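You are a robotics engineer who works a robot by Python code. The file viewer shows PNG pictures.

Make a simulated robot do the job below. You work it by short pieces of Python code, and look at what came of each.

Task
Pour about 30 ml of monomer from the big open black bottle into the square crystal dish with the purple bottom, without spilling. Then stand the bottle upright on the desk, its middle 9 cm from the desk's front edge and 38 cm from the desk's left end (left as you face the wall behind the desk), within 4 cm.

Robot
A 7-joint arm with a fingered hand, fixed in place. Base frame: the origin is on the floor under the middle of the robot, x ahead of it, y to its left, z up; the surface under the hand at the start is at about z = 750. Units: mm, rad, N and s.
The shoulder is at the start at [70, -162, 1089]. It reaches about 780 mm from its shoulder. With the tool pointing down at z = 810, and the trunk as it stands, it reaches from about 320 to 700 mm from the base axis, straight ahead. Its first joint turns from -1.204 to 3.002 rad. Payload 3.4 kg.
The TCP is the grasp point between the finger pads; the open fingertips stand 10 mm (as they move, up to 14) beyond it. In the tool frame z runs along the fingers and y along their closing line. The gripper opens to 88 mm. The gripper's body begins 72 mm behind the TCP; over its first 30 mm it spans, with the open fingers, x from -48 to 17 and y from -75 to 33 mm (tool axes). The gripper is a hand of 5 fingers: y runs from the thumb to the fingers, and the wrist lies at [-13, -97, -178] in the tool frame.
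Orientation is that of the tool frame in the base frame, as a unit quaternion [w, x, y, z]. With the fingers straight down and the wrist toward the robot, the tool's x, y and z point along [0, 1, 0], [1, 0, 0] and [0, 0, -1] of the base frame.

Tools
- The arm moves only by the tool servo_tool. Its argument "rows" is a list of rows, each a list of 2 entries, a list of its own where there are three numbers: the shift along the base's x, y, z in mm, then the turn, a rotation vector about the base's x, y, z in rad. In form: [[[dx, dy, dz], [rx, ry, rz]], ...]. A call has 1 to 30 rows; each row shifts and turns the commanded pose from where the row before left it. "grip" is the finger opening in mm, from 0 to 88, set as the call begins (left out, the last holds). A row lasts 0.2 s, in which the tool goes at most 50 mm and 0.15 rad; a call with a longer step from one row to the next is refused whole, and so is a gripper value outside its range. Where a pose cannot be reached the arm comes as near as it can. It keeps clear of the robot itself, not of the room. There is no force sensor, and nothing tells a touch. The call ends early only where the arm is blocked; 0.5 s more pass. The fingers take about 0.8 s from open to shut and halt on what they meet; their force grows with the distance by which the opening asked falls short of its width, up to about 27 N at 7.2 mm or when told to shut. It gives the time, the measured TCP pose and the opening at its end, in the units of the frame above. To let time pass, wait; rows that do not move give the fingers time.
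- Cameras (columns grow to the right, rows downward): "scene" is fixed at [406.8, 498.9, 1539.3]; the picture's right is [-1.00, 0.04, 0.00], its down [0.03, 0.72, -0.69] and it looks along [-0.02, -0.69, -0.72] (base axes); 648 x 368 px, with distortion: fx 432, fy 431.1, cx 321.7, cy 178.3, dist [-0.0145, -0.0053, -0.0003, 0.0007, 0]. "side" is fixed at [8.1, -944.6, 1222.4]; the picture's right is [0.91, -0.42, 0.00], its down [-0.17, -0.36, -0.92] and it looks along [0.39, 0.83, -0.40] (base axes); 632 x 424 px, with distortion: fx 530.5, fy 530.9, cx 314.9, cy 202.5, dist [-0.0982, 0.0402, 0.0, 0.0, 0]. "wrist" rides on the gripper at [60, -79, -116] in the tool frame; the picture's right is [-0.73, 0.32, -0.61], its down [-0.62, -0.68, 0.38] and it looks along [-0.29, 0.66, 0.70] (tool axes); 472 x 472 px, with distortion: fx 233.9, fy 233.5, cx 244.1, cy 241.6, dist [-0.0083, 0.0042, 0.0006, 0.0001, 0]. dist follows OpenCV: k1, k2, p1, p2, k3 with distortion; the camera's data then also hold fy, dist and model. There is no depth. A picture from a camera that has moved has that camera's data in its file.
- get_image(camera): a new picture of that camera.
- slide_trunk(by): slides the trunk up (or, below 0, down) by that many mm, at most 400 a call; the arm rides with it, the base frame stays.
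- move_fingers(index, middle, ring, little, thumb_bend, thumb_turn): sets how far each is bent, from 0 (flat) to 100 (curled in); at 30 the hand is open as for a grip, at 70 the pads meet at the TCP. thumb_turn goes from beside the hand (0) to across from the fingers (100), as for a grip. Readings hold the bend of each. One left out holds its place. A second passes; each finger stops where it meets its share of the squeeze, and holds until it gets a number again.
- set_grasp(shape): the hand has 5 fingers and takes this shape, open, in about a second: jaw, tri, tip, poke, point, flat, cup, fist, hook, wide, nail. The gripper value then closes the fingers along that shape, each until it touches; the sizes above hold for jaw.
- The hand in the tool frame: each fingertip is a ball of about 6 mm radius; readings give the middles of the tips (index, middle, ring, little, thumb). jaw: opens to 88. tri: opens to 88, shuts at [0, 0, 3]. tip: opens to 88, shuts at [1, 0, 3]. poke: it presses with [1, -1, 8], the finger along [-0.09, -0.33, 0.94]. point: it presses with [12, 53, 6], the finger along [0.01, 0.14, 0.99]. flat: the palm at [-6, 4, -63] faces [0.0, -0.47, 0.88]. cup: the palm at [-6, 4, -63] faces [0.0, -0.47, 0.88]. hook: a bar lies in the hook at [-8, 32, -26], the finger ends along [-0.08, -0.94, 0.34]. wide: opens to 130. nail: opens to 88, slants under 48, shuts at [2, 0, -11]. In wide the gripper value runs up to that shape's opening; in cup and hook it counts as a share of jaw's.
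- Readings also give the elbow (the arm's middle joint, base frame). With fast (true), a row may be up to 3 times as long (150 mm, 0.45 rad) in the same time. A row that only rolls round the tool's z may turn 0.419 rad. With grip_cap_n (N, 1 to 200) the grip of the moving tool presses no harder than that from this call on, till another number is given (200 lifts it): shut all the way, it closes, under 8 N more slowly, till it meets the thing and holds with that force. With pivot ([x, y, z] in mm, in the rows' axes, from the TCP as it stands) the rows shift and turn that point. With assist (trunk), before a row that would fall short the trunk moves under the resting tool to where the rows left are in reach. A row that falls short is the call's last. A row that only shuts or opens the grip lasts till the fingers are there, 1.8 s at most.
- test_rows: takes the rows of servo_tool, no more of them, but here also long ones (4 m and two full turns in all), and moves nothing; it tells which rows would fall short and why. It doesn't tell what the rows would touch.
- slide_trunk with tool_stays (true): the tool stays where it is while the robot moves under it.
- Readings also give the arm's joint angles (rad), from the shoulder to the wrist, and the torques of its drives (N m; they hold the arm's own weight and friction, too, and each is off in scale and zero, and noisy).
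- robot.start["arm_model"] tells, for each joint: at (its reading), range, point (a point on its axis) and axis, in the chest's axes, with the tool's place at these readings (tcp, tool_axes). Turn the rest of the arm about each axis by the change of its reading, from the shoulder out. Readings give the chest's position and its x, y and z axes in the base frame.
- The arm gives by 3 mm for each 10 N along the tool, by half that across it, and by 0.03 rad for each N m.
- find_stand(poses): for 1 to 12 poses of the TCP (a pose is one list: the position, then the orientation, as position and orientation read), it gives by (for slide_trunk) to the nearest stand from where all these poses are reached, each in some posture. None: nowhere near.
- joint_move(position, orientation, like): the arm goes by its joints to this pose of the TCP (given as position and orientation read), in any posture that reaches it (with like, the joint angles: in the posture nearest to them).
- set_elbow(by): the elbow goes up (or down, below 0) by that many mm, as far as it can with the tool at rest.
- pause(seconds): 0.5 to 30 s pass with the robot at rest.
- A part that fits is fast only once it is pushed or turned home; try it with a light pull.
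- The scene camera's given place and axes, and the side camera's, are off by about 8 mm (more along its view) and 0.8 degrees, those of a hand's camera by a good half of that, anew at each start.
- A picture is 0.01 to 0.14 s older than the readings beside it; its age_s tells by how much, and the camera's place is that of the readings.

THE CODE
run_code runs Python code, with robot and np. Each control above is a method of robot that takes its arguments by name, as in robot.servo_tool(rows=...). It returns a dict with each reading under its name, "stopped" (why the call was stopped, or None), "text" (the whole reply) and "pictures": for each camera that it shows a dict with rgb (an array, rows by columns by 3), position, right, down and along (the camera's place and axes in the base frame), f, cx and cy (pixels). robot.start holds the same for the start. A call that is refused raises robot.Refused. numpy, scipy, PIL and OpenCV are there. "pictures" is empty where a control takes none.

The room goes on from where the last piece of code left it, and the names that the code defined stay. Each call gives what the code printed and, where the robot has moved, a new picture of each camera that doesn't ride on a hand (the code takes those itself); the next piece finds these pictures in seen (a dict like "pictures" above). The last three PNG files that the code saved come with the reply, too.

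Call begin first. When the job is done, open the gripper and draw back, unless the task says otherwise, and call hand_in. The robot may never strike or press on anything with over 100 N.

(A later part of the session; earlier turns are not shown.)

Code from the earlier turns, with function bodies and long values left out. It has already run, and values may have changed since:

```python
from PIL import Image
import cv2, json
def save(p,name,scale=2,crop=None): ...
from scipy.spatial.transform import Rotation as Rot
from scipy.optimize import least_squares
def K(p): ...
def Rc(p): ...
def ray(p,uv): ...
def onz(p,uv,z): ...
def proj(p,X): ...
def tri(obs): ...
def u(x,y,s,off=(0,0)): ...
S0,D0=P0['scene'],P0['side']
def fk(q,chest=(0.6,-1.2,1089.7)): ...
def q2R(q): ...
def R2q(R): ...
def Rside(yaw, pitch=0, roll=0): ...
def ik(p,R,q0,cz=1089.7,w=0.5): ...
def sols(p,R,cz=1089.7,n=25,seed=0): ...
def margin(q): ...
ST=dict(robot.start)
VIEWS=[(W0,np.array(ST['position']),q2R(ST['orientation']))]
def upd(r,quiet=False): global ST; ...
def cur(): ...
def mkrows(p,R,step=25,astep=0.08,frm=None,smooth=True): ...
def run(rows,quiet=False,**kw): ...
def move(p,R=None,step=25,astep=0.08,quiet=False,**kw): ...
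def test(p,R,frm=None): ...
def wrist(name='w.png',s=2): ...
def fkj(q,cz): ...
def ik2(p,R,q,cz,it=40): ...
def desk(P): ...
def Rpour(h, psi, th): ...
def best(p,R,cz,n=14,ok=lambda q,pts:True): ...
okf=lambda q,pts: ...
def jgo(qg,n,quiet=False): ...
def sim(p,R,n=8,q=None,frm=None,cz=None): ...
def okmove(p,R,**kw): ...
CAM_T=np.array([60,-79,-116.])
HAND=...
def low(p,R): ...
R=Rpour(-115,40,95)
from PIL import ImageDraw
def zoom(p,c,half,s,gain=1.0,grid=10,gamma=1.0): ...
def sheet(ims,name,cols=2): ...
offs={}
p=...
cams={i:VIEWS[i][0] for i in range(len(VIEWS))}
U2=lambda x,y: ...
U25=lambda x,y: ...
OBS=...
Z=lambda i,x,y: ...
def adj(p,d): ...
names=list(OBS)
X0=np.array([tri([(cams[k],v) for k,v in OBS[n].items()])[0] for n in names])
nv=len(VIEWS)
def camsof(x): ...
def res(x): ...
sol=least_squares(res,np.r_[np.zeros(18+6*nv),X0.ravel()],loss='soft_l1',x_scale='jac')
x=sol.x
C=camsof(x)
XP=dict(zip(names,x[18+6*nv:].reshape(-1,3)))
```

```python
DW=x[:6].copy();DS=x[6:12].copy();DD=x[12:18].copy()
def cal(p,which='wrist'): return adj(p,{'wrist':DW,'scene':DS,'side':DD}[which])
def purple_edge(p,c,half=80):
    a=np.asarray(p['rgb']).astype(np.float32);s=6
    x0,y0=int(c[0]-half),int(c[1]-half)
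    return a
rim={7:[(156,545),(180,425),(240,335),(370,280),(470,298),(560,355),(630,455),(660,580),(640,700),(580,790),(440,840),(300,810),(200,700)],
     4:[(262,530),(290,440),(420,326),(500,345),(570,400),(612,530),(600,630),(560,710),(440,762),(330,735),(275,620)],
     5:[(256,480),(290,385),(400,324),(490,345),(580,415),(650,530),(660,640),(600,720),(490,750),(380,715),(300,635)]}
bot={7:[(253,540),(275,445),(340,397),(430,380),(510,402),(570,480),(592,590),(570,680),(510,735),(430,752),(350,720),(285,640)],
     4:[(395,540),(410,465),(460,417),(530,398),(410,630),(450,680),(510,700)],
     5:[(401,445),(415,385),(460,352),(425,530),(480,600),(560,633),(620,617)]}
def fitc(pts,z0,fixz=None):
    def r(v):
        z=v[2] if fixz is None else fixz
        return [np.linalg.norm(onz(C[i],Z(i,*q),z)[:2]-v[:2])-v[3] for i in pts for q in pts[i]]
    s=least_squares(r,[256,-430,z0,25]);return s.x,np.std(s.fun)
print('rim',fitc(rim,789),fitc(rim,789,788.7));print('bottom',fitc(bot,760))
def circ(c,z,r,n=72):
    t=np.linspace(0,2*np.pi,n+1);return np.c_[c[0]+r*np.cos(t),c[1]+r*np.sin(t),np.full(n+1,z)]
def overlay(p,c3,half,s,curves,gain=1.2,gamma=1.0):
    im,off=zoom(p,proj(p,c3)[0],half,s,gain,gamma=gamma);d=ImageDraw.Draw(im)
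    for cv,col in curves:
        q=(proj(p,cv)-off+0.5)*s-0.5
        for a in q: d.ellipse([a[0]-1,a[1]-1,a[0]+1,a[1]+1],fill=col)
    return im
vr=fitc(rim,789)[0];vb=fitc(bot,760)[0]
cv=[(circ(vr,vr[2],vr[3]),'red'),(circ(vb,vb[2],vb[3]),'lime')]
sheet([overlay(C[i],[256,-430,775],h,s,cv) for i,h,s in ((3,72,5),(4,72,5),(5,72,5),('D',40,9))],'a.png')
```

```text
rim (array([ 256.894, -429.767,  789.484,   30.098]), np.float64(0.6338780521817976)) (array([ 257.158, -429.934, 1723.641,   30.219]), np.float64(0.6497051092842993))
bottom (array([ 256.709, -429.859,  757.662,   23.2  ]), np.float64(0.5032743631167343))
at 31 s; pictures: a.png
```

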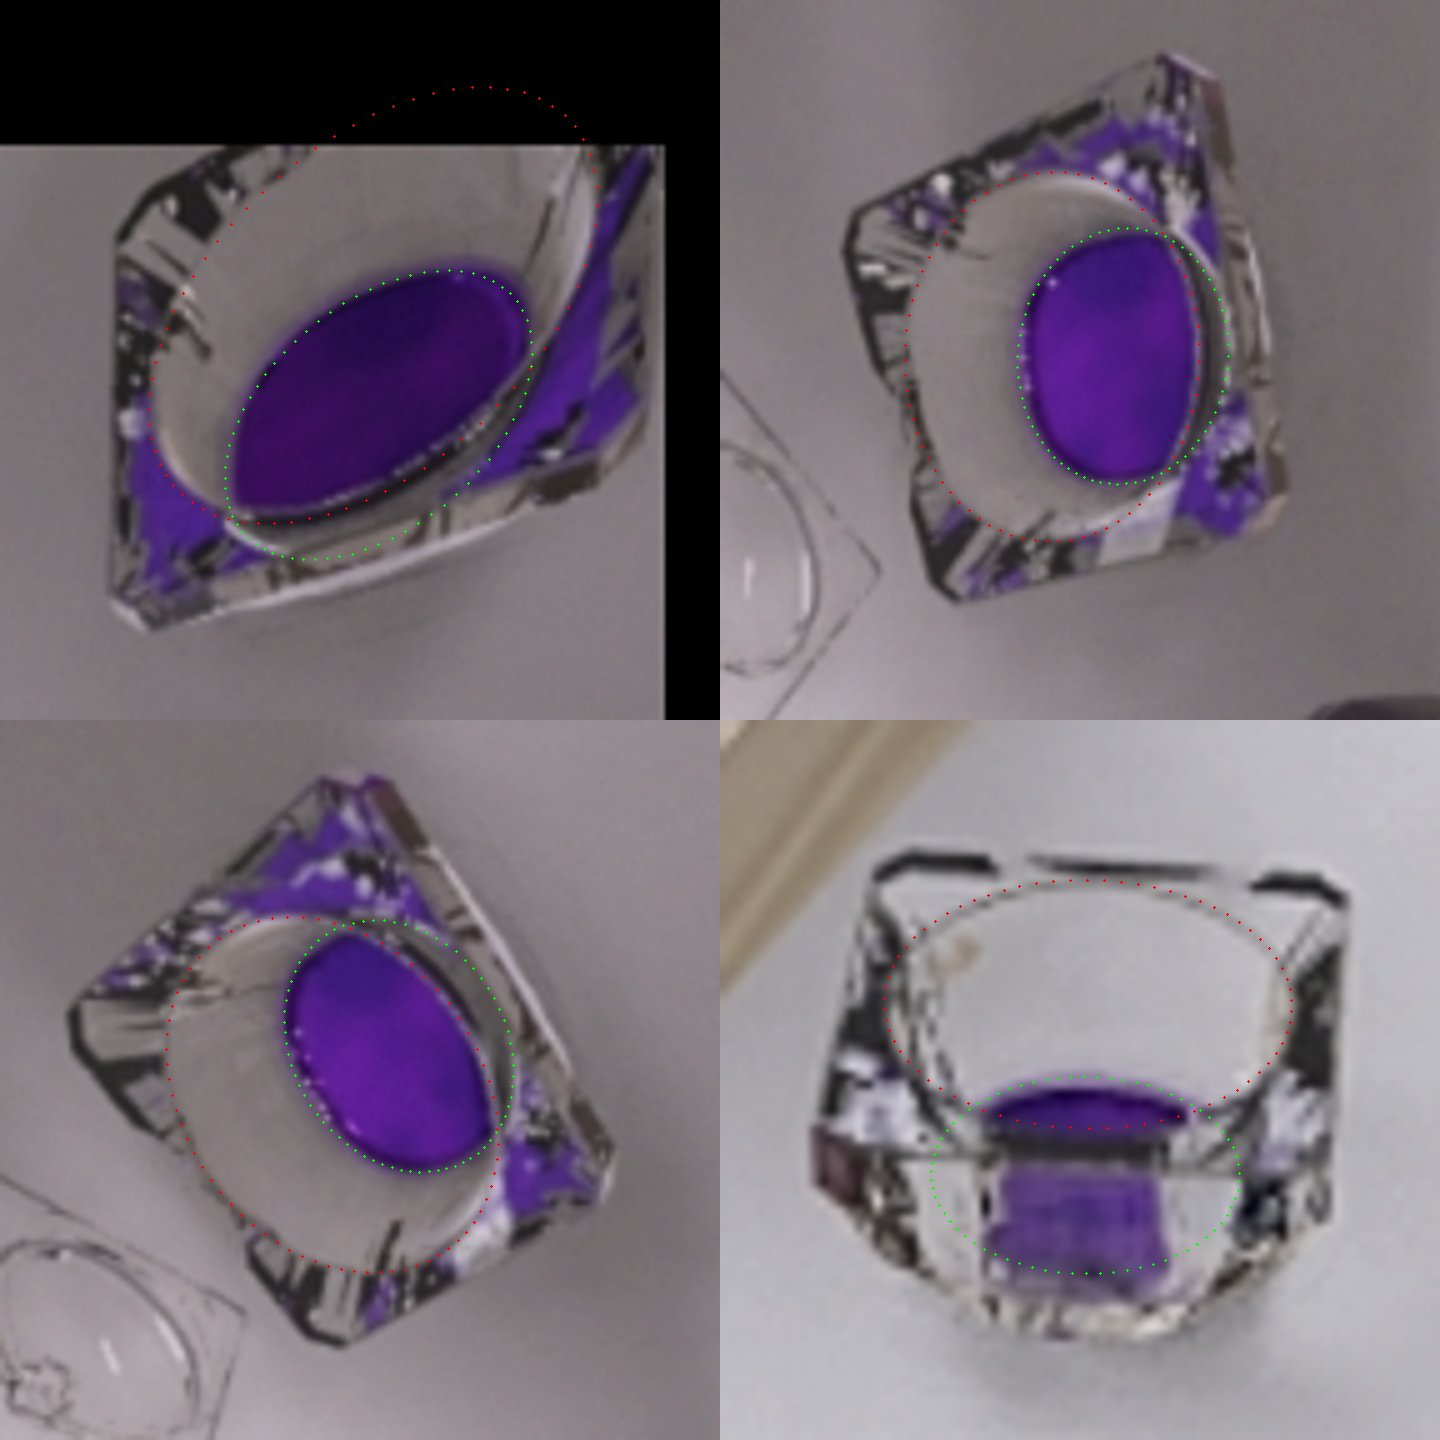

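```python
DC=np.array([256.8,-429.8])
okmove((368,-377,910),Rpour(-100,50,100))
okmove((420,-300,930),Rpour(-90,45,50))
```

```text
t 32.8 pos [367.6, -376.2, 910.4] stop None gap 88.0 
  q [0.857, 1.342, -2.103, 1.911, 2.356, 0.813, 2.569] elbow [131.8, -458.4, 1247.0] chest z 1320.2
t 36.1 pos [422.3, -300.1, 930.4] stop None gap 88.0 
  q [0.347, 0.995, -1.309, 1.967, 2.763, 1.422, 1.121] elbow [141.1, -405.7, 1144.3] chest z 1323.0
at 36 s; pictures: scene, side
```

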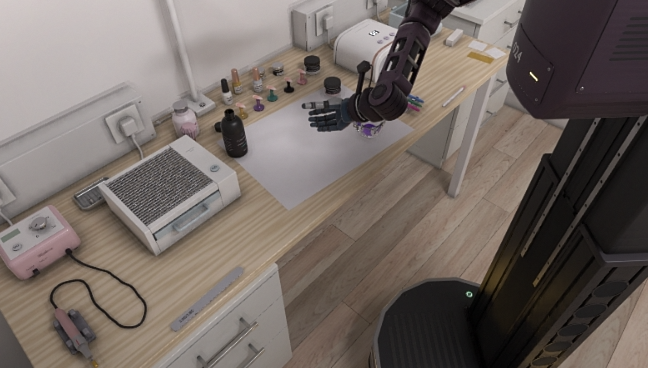

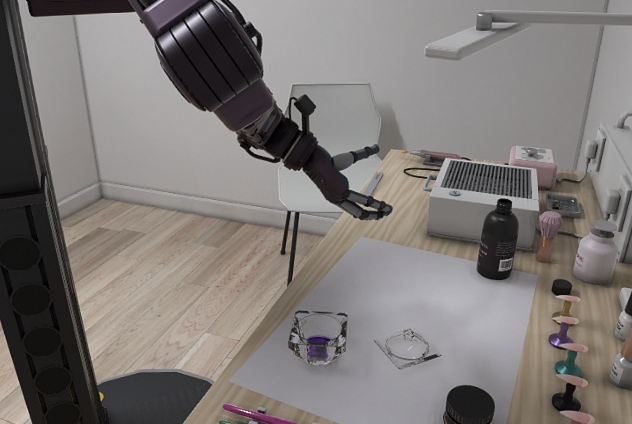

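```python
upd(robot.set_elbow(by=-85))
okmove((480,-340,900),Rside(-30,8,-10))
upd(robot.slide_trunk(by=-120,tool_stays=True))
p=wrist('w1.png')
```

```text
t 37.7 pos [422.2, -299.1, 931.5] stop None gap 88.0 
  q [-0.269, 0.576, -0.337, 1.967, 2.597, 1.1, 0.473] elbow [27.1, -322.7, 1060.9] chest z 1322.9
t 40.3 pos [478.9, -340.3, 897.4] stop None gap 88.0 
  q [-0.061, 0.564, -0.483, 1.358, 1.838, 0.859, 0.71] elbow [77.2, -316.6, 1053.3] chest z 1323.7
t 42.6 pos [479.1, -339.4, 899.2] stop None gap 88.0 
  q [-0.166, 0.75, -0.363, 1.888, 2.255, 0.991, 0.262] elbow [58.0, -362.6, 971.0] chest z 1205.2
view 8
at 43 s; pictures: scene, side, w1.png
```

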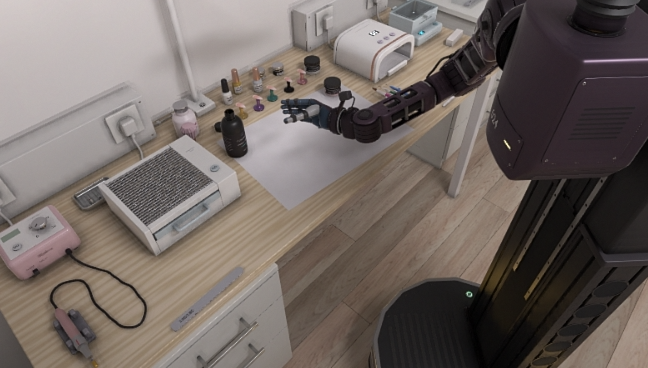

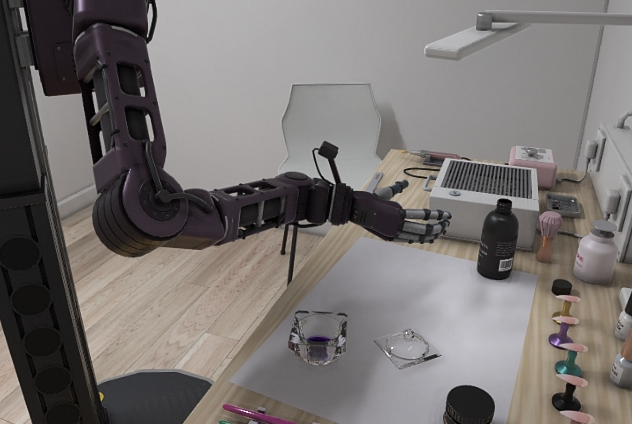

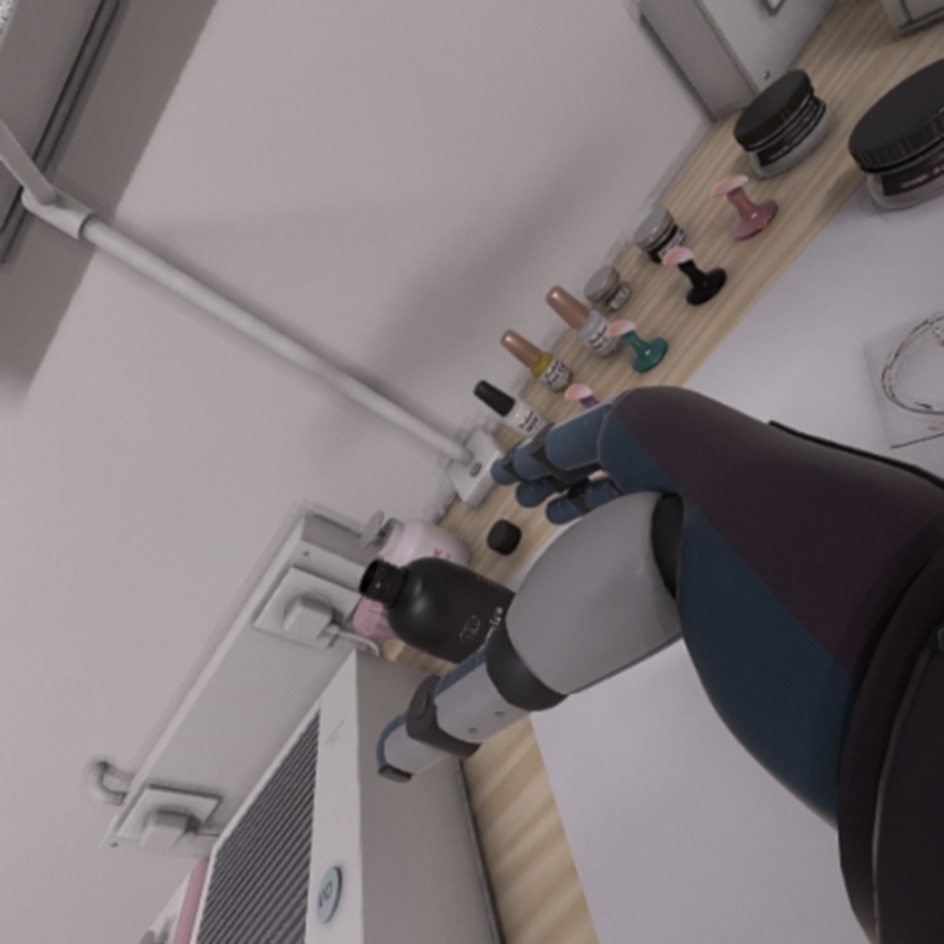

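```python
def rect(p,o,ax,half=45,h0=-15,h1=150,s=6,gain=1.5,gamma=0.7):
    # picture resampled on the plane through the axis (o,ax) that faces the camera
    v=o+ax*70-p['position'];e=np.cross(v,ax);e/=np.linalg.norm(e)
    xs=np.arange(-half,half,1/s);hs=np.arange(h1,h0,-1/s)
    P=o+xs[None,:,None]*e+hs[:,None,None]*ax
    q=proj(p,P.reshape(-1,3)).reshape(len(hs),len(xs),2).astype(np.float32)
    a=cv2.remap(np.asarray(p['rgb']).astype(np.uint8),q[...,0],q[...,1],cv2.INTER_CUBIC)
    a=np.clip(255*(a/255.*gain)**gamma,0,255).astype(np.uint8);im=Image.fromarray(a);d=ImageDraw.Draw(im)
    for h in range(0,h1,10):
        y=(h1-h)*s;d.line([0,y,12,y],fill='red');d.text((14,y-5),str(h),fill='red')
        for xx in range(-30,31,10): d.ellipse([(xx+half)*s-1,y-1,(xx+half)*s+1,y+1],fill='yellow')
    return im
C[8]=cal(VIEWS[8][0])
B0=np.array([620.1,-369.1,750.]);ez=np.array([0,0,1.])
sheet([rect(C[i],B0,ez) for i in (3,8,'D')],'a.png',3)
sheet([rect(C[i],B0,ez) for i in (4,6,0)],'b.png',3)
print(tri([(C[8],U2(25,195)),(C['D'],U25(1578,47))]), onz(C[8],U2(25,195),1170))
```

```text
(array([ 667.891, -502.722, 1161.493]), [19.2, 19.2]) [ 719.521 -543.123 1170.   ]
at 43 s; pictures: a.png, b.png
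```

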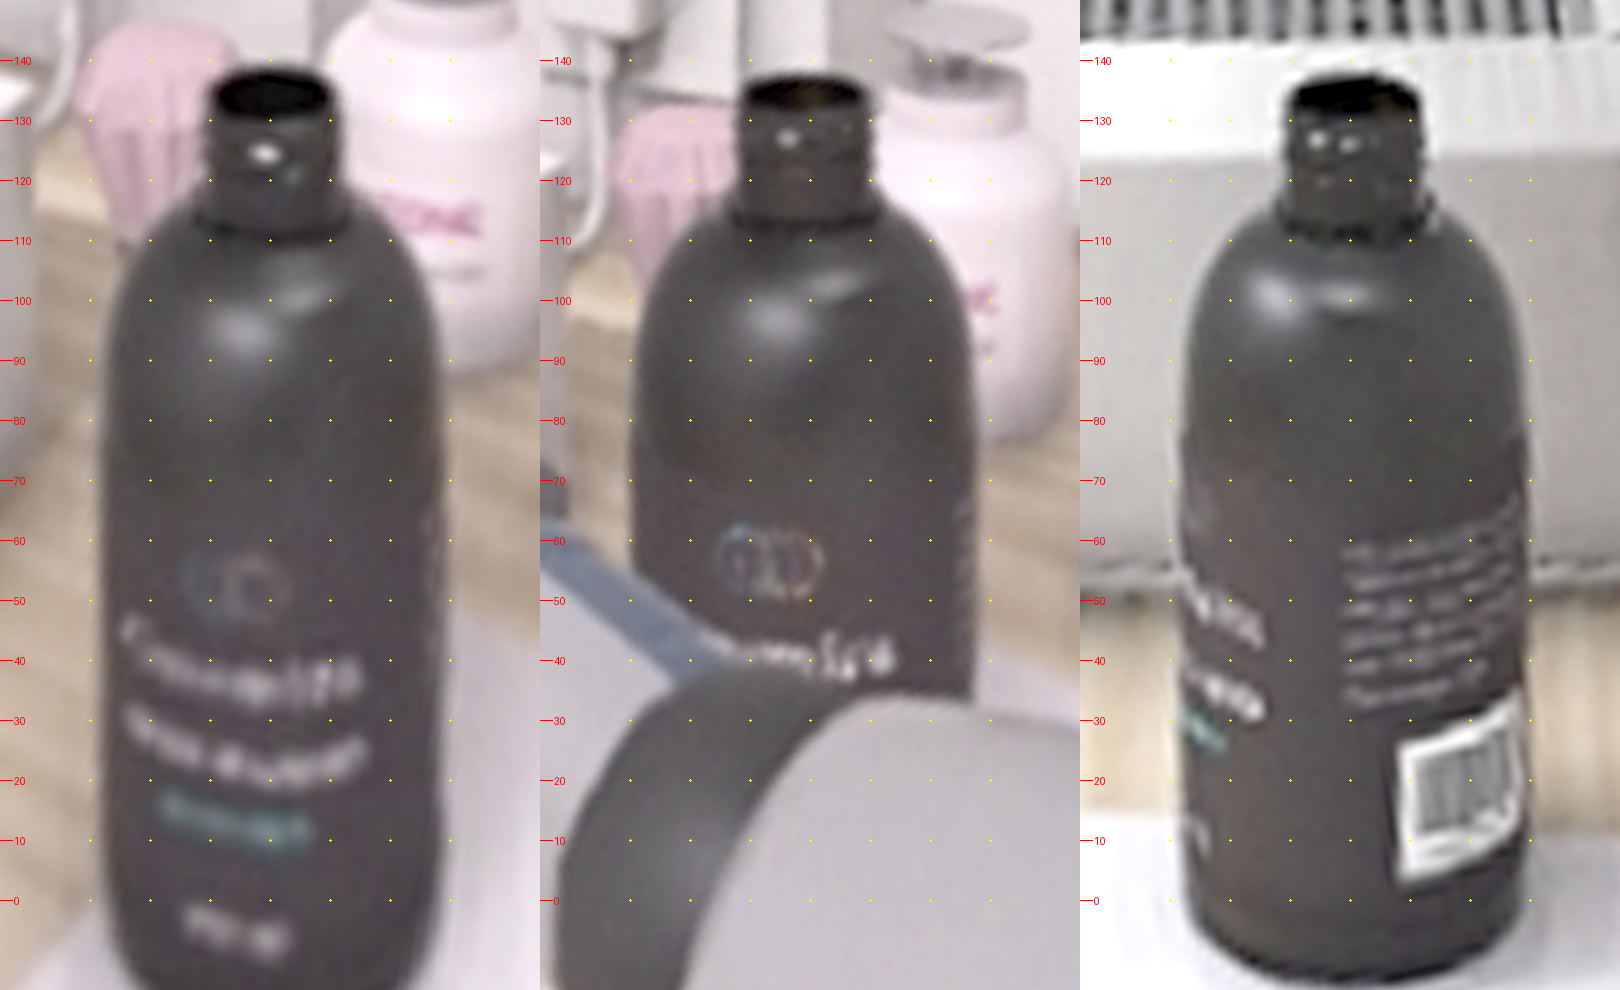

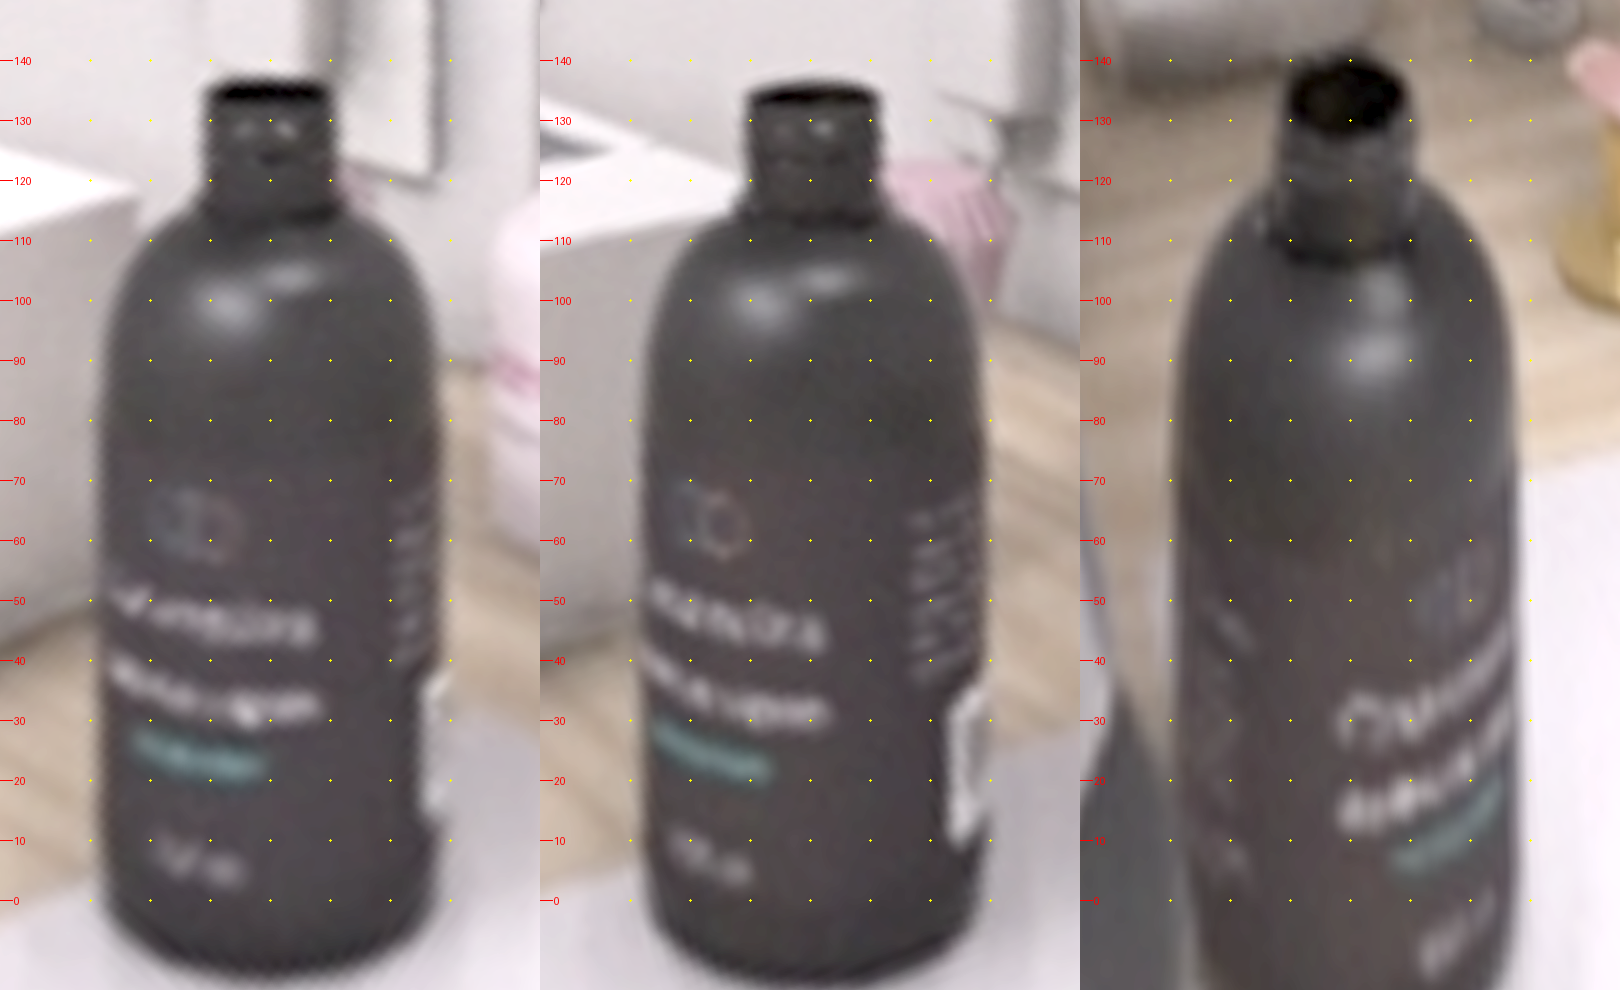

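```python
upd(robot.slide_trunk(by=-30,tool_stays=True))
RG=Rside(-30)
PG=np.array([620.1,-369.1,822.])
pre=PG-85*RG[:,2]
sim(pre,RG,3); sim(PG,RG,2,frm=(pre,RG))
okmove(pre+[0,0,25],RG)
okmove(pre,RG,step=10)
p=wrist('w1.png'); print(ST['joint torques'])
```

```text
t 43.7 pos [479.0, -339.5, 899.3] stop None gap 88.0 
  q [-0.171, 0.801, -0.333, 1.995, 2.349, 1.045, 0.18] elbow [58.7, -376.1, 952.3] chest z 1176.1
   [-0.1   0.76 -0.37  1.8   2.22  0.94  0.26] 0.0 el [  72. -366.  943.] wr [ 310. -277.  876.]
   [-0.02  0.7  -0.4   1.59  2.06  0.87  0.37] 0.0 el [  90. -353.  934.] wr [ 329. -291.  843.]
   [ 0.08  0.65 -0.46  1.35  1.86  0.82  0.53] 0.0 el [ 115. -339.  926.] wr [ 347. -305.  809.]
   [ 0.22  0.57 -0.47  1.18  1.81  0.75  0.54] 0.0 el [ 153. -318.  922.] wr [ 390. -300.  809.]
   [ 0.39  0.5  -0.51  0.96  1.74  0.71  0.62] 0.0 el [ 198. -297.  929.] wr [ 432. -295.  809.]
t 46.0 pos [535.6, -378.2, 847.0] stop None gap 88.0 
  q [0.044, 0.693, -0.417, 1.477, 1.967, 0.829, 0.403] elbow [108.2, -349.6, 933.5] chest z 1176.2
t 47.2 pos [536.2, -380.6, 821.5] stop None gap 88.0 
  q [0.072, 0.649, -0.443, 1.356, 1.861, 0.813, 0.518] elbow [115.9, -337.8, 925.0] chest z 1176.2
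view 9
[5.35, 4.75, 3.07, 4.21, -0.65, 0.52, -0.19]
at 47 s; pictures: scene, side, w1.png
```

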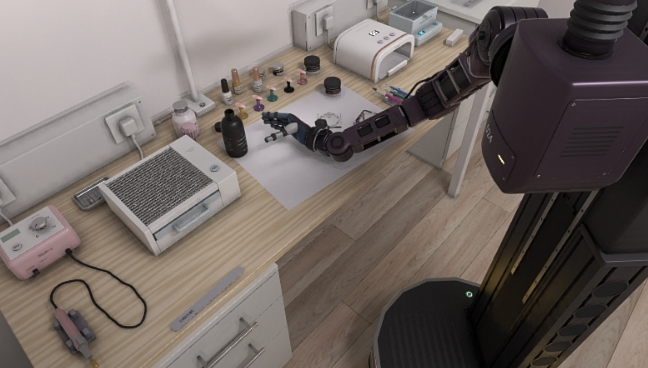

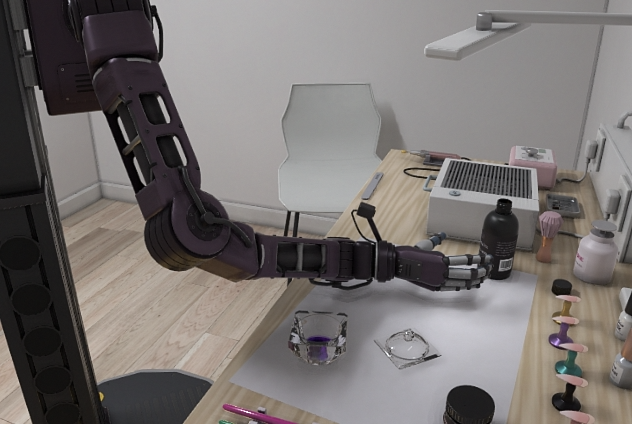

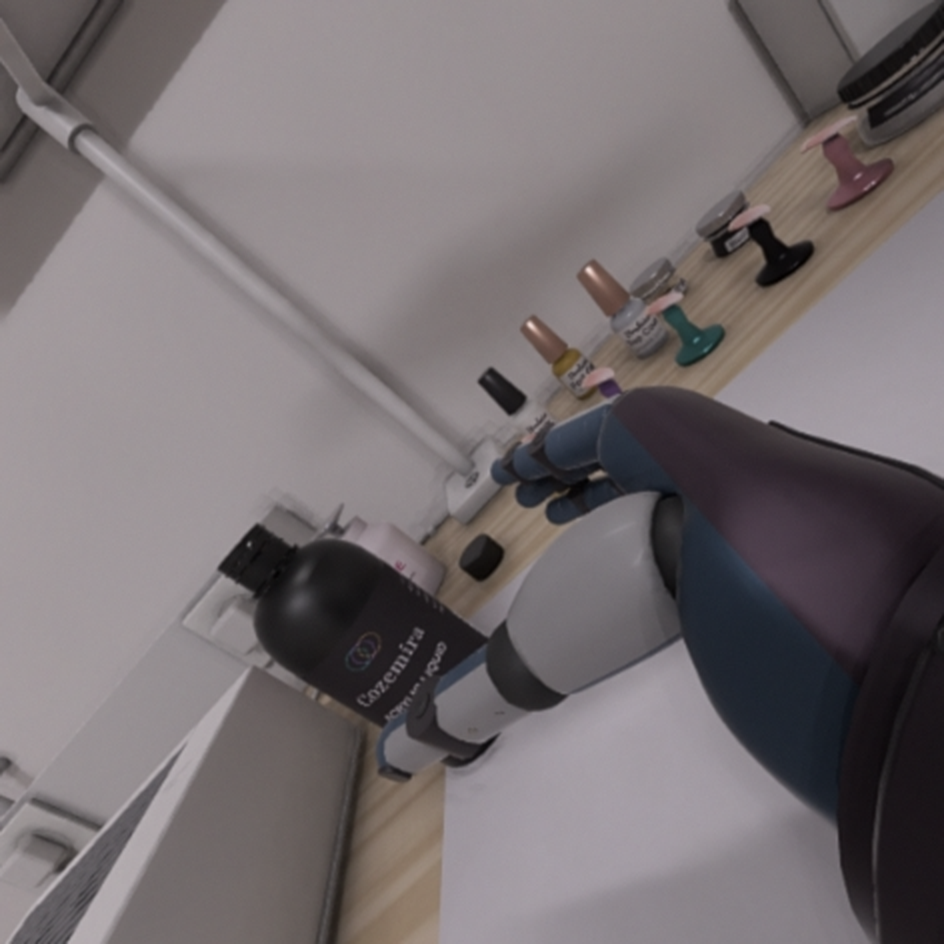

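```python
okmove(PG+6*RG[:,2],RG,step=10)
p=cal(wrist('w1.png')); print(ST['joint torques'],ST['fingertips'])
pp,RR=cur(); print('bottle axis in tool',RR.T@(np.array([620.1,-369.1,822])-pp), RR[:,0])
rect(p,B0,ez).save('a.png')
save(robot.get_image(camera='side')['pictures']['side'],'b.png',5,(380,170,580,310))
```

```text
t 49.9 pos [625.8, -369.1, 822.4] stop None gap 88.0 
  q [0.403, 0.49, -0.511, 0.941, 1.728, 0.698, 0.621] elbow [204.0, -294.3, 928.2] chest z 1176.0
view 10
[8.45, 3.34, 2.7, 4.06, -0.45, 0.56, -0.27] [[5.1, 49.0, 1.8], [-8.6, 49.8, 3.4], [-22.7, 50.2, 0.2], [-36.2, 48.2, -16.1], [0.0, -50.6, 0.4]]
bottle axis in tool [-0.4   -0.708 -5.656] [-0.  0.  1.]
at 50 s; pictures: scene, side, w1.png, a.png, b.png
```

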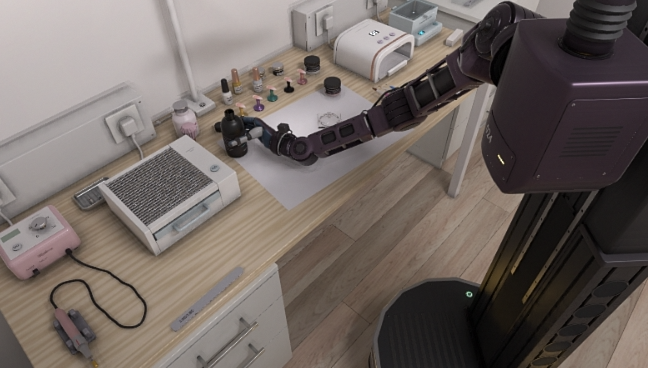

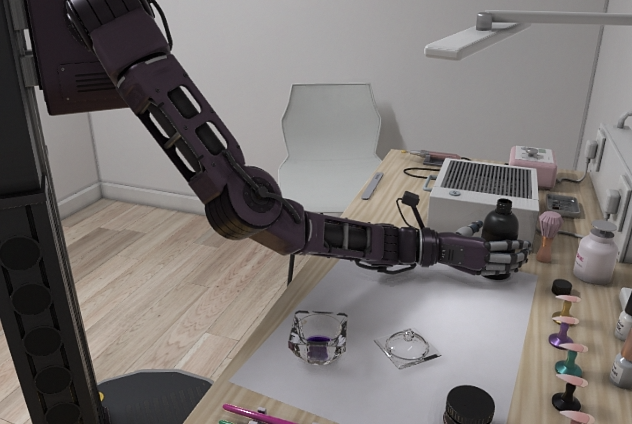

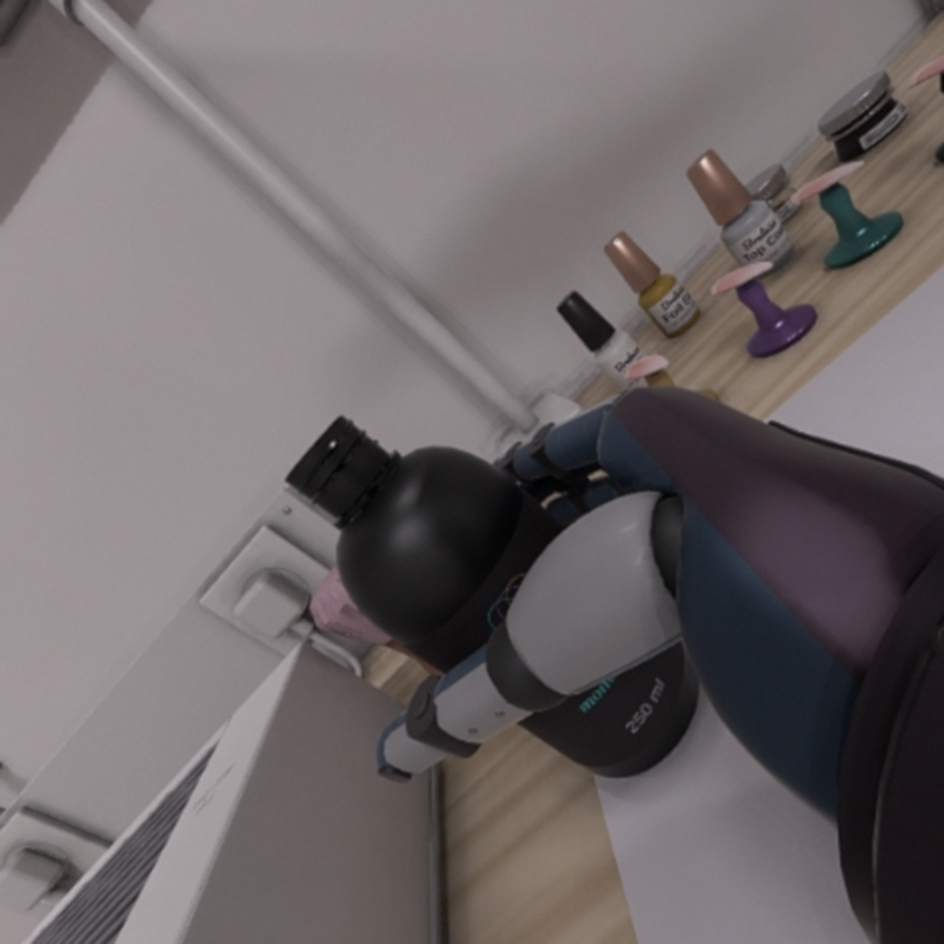

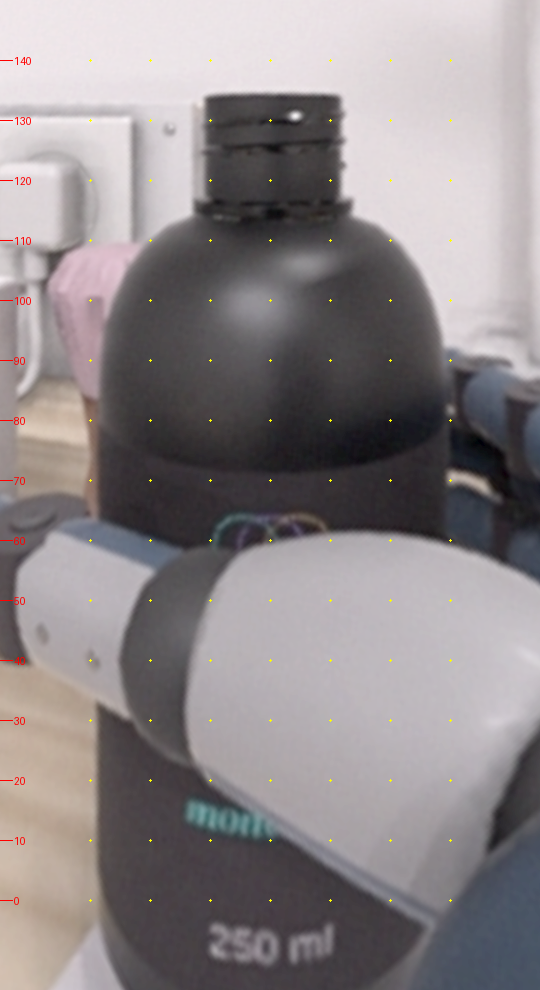

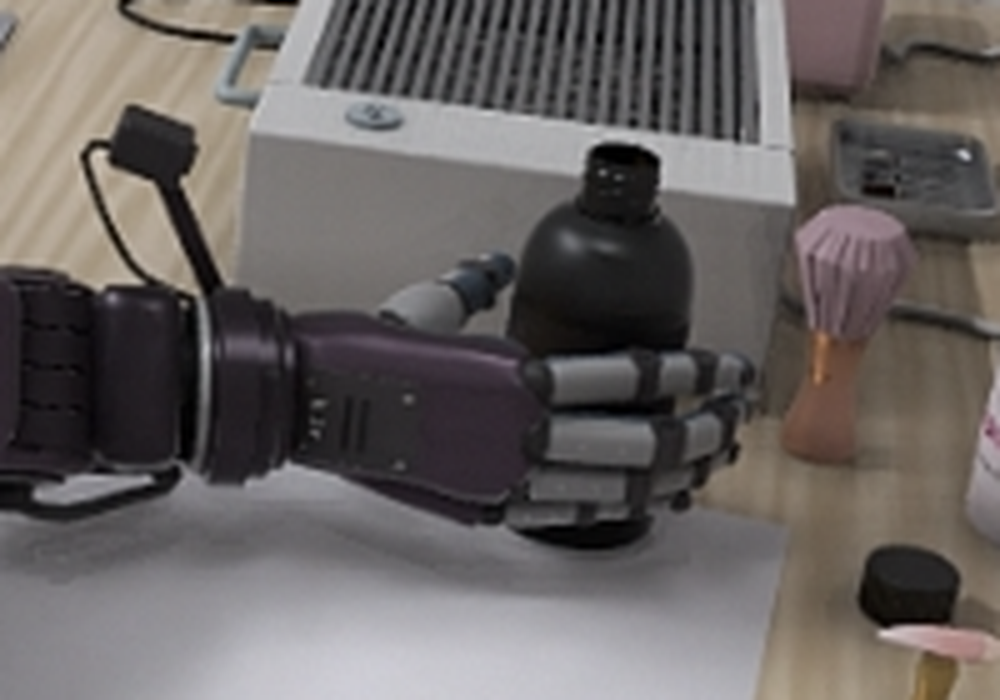

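```python
Z0=[[[0,0,0],[0,0,0]]]
upd(robot.servo_tool(rows=Z0*2,grip=68)); print(ST['fingertips'])
upd(robot.servo_tool(rows=Z0*6,grip=0,grip_cap_n=4)); print(ST['fingertips'],ST['bend'])
p=cal(wrist(None)); a=rect(p,B0,ez)
upd(robot.servo_tool(rows=Z0*4,grip=0,grip_cap_n=20)); print(ST['fingertips'],ST['bend'])
p=cal(wrist('w1.png')); b=rect(p,B0,ez)
sheet([a,b,rect(cal(robot.get_image(camera='side')['pictures']['side'],'side'),B0,ez)],'a.png',3)
print(ST['joint torques'])
```

```text
t 51.1 pos [625.5, -369.3, 822.3] stop None gap 67.5 
  q [0.403, 0.49, -0.511, 0.941, 1.73, 0.698, 0.62] elbow [204.0, -294.3, 928.2] chest z 1176.0
[[4.5, 41.0, 3.1], [-8.8, 40.1, 2.9], [-22.5, 39.8, 0.0], [-35.7, 40.3, -12.7], [0.3, -39.6, 2.7]]
t 53.1 pos [625.7, -369.3, 822.3] stop None gap 49.3 
  q [0.403, 0.49, -0.511, 0.941, 1.73, 0.698, 0.62] elbow [204.0, -294.3, 928.2] chest z 1176.0
[[4.7, 28.5, 2.5], [-9.0, 29.9, 2.6], [-23.1, 29.5, 0.3], [-35.8, 29.4, -9.5], [0.3, -33.8, 2.3]] [49.0, 49.0, 49.0, 51.0, 46.0, 99.0]
view 11
t 54.1 pos [625.6, -369.5, 822.6] stop None gap 44.8 
  q [0.403, 0.49, -0.513, 0.941, 1.728, 0.698, 0.62] elbow [204.0, -294.3, 928.2] chest z 1176.0
[[5.0, 28.7, 3.2], [-9.8, 28.4, 2.8], [-23.9, 29.1, 0.0], [-35.8, 29.4, -9.5], [1.5, -32.6, 1.5]] [50.0, 50.0, 50.0, 51.0, 50.0, 99.0]
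view 12
[8.07, 3.38, 2.27, 3.98, -0.47, 0.48, -0.19]
at 54 s; pictures: scene, side, w1.png, a.png
```

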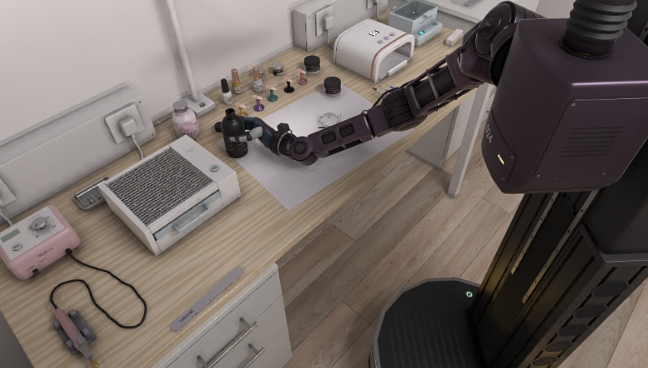

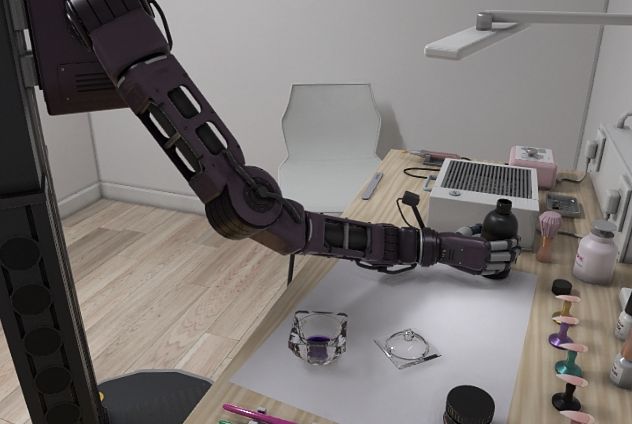

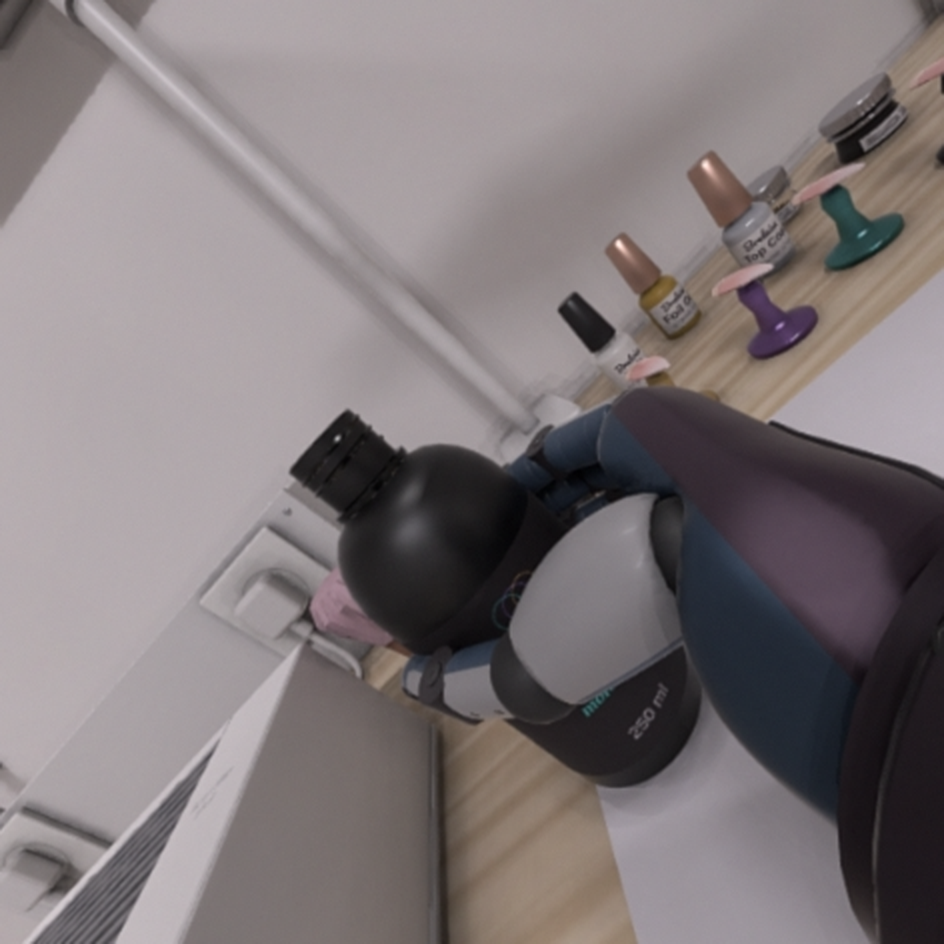

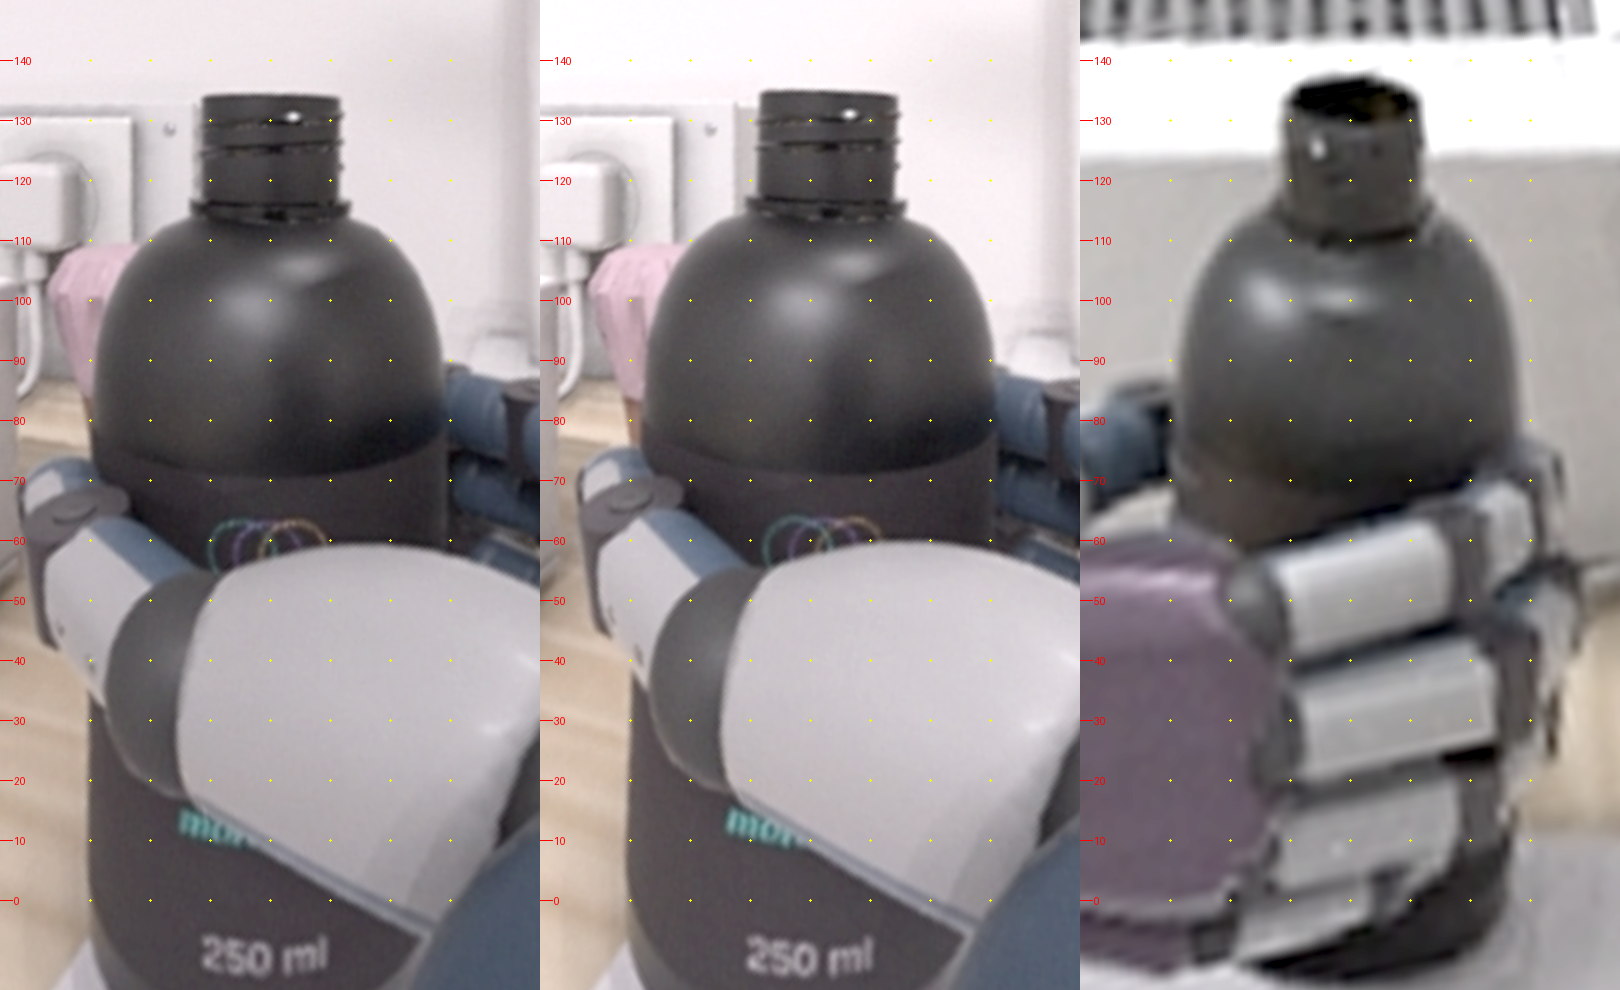

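```python
def getc(c): return cal(robot.get_image(camera=c)['pictures'][c],c)
pp,RR=cur(); O_T=RR.T@(B0-pp); A_T=RR.T@ez; print(O_T,A_T)
def rects(name='a.png'):
    pp,RR=cur();o=pp+RR@O_T;ax=RR@A_T
    sheet([rect(getc(c),o,ax) for c in ('wrist','side','scene')],name,3)
move(pp+[0,0,15],RG,step=4); print(ST['joint torques'],ST['fingertips'])
move(pp+[0,0,60],RG,step=8); print(ST['joint torques'],ST['fingertips'])
rects()
```

```text
[-72.605  -1.279  -5.292] [ 1.     0.003 -0.002]
t 55.7 pos [625.7, -369.6, 836.7] stop None gap 44.4 
  q [0.379, 0.524, -0.499, 1.051, 1.836, 0.702, 0.503] elbow [192.9, -303.3, 926.5] chest z 1173.9
[8.89, 4.29, 3.52, 5.02, -0.75, 0.78, -0.11] [[4.3, 28.7, 3.1], [-9.2, 28.3, 2.8], [-23.9, 29.1, 0.0], [-35.8, 29.4, -9.5], [-0.5, -32.0, 1.5]]
t 57.5 pos [625.7, -370.4, 882.9] stop None gap 44.6 
  q [0.339, 0.574, -0.424, 1.278, 2.065, 0.717, 0.215] elbow [183.7, -320.3, 933.0] chest z 1173.9
[8.53, 5.0, 3.83, 5.16, -0.8, 0.49, -0.15] [[4.8, 26.8, 2.5], [-9.2, 28.3, 2.8], [-23.9, 29.1, 0.0], [-35.8, 29.1, -11.0], [-0.5, -32.0, 1.5]]
at 58 s; pictures: scene, side, a.png
```

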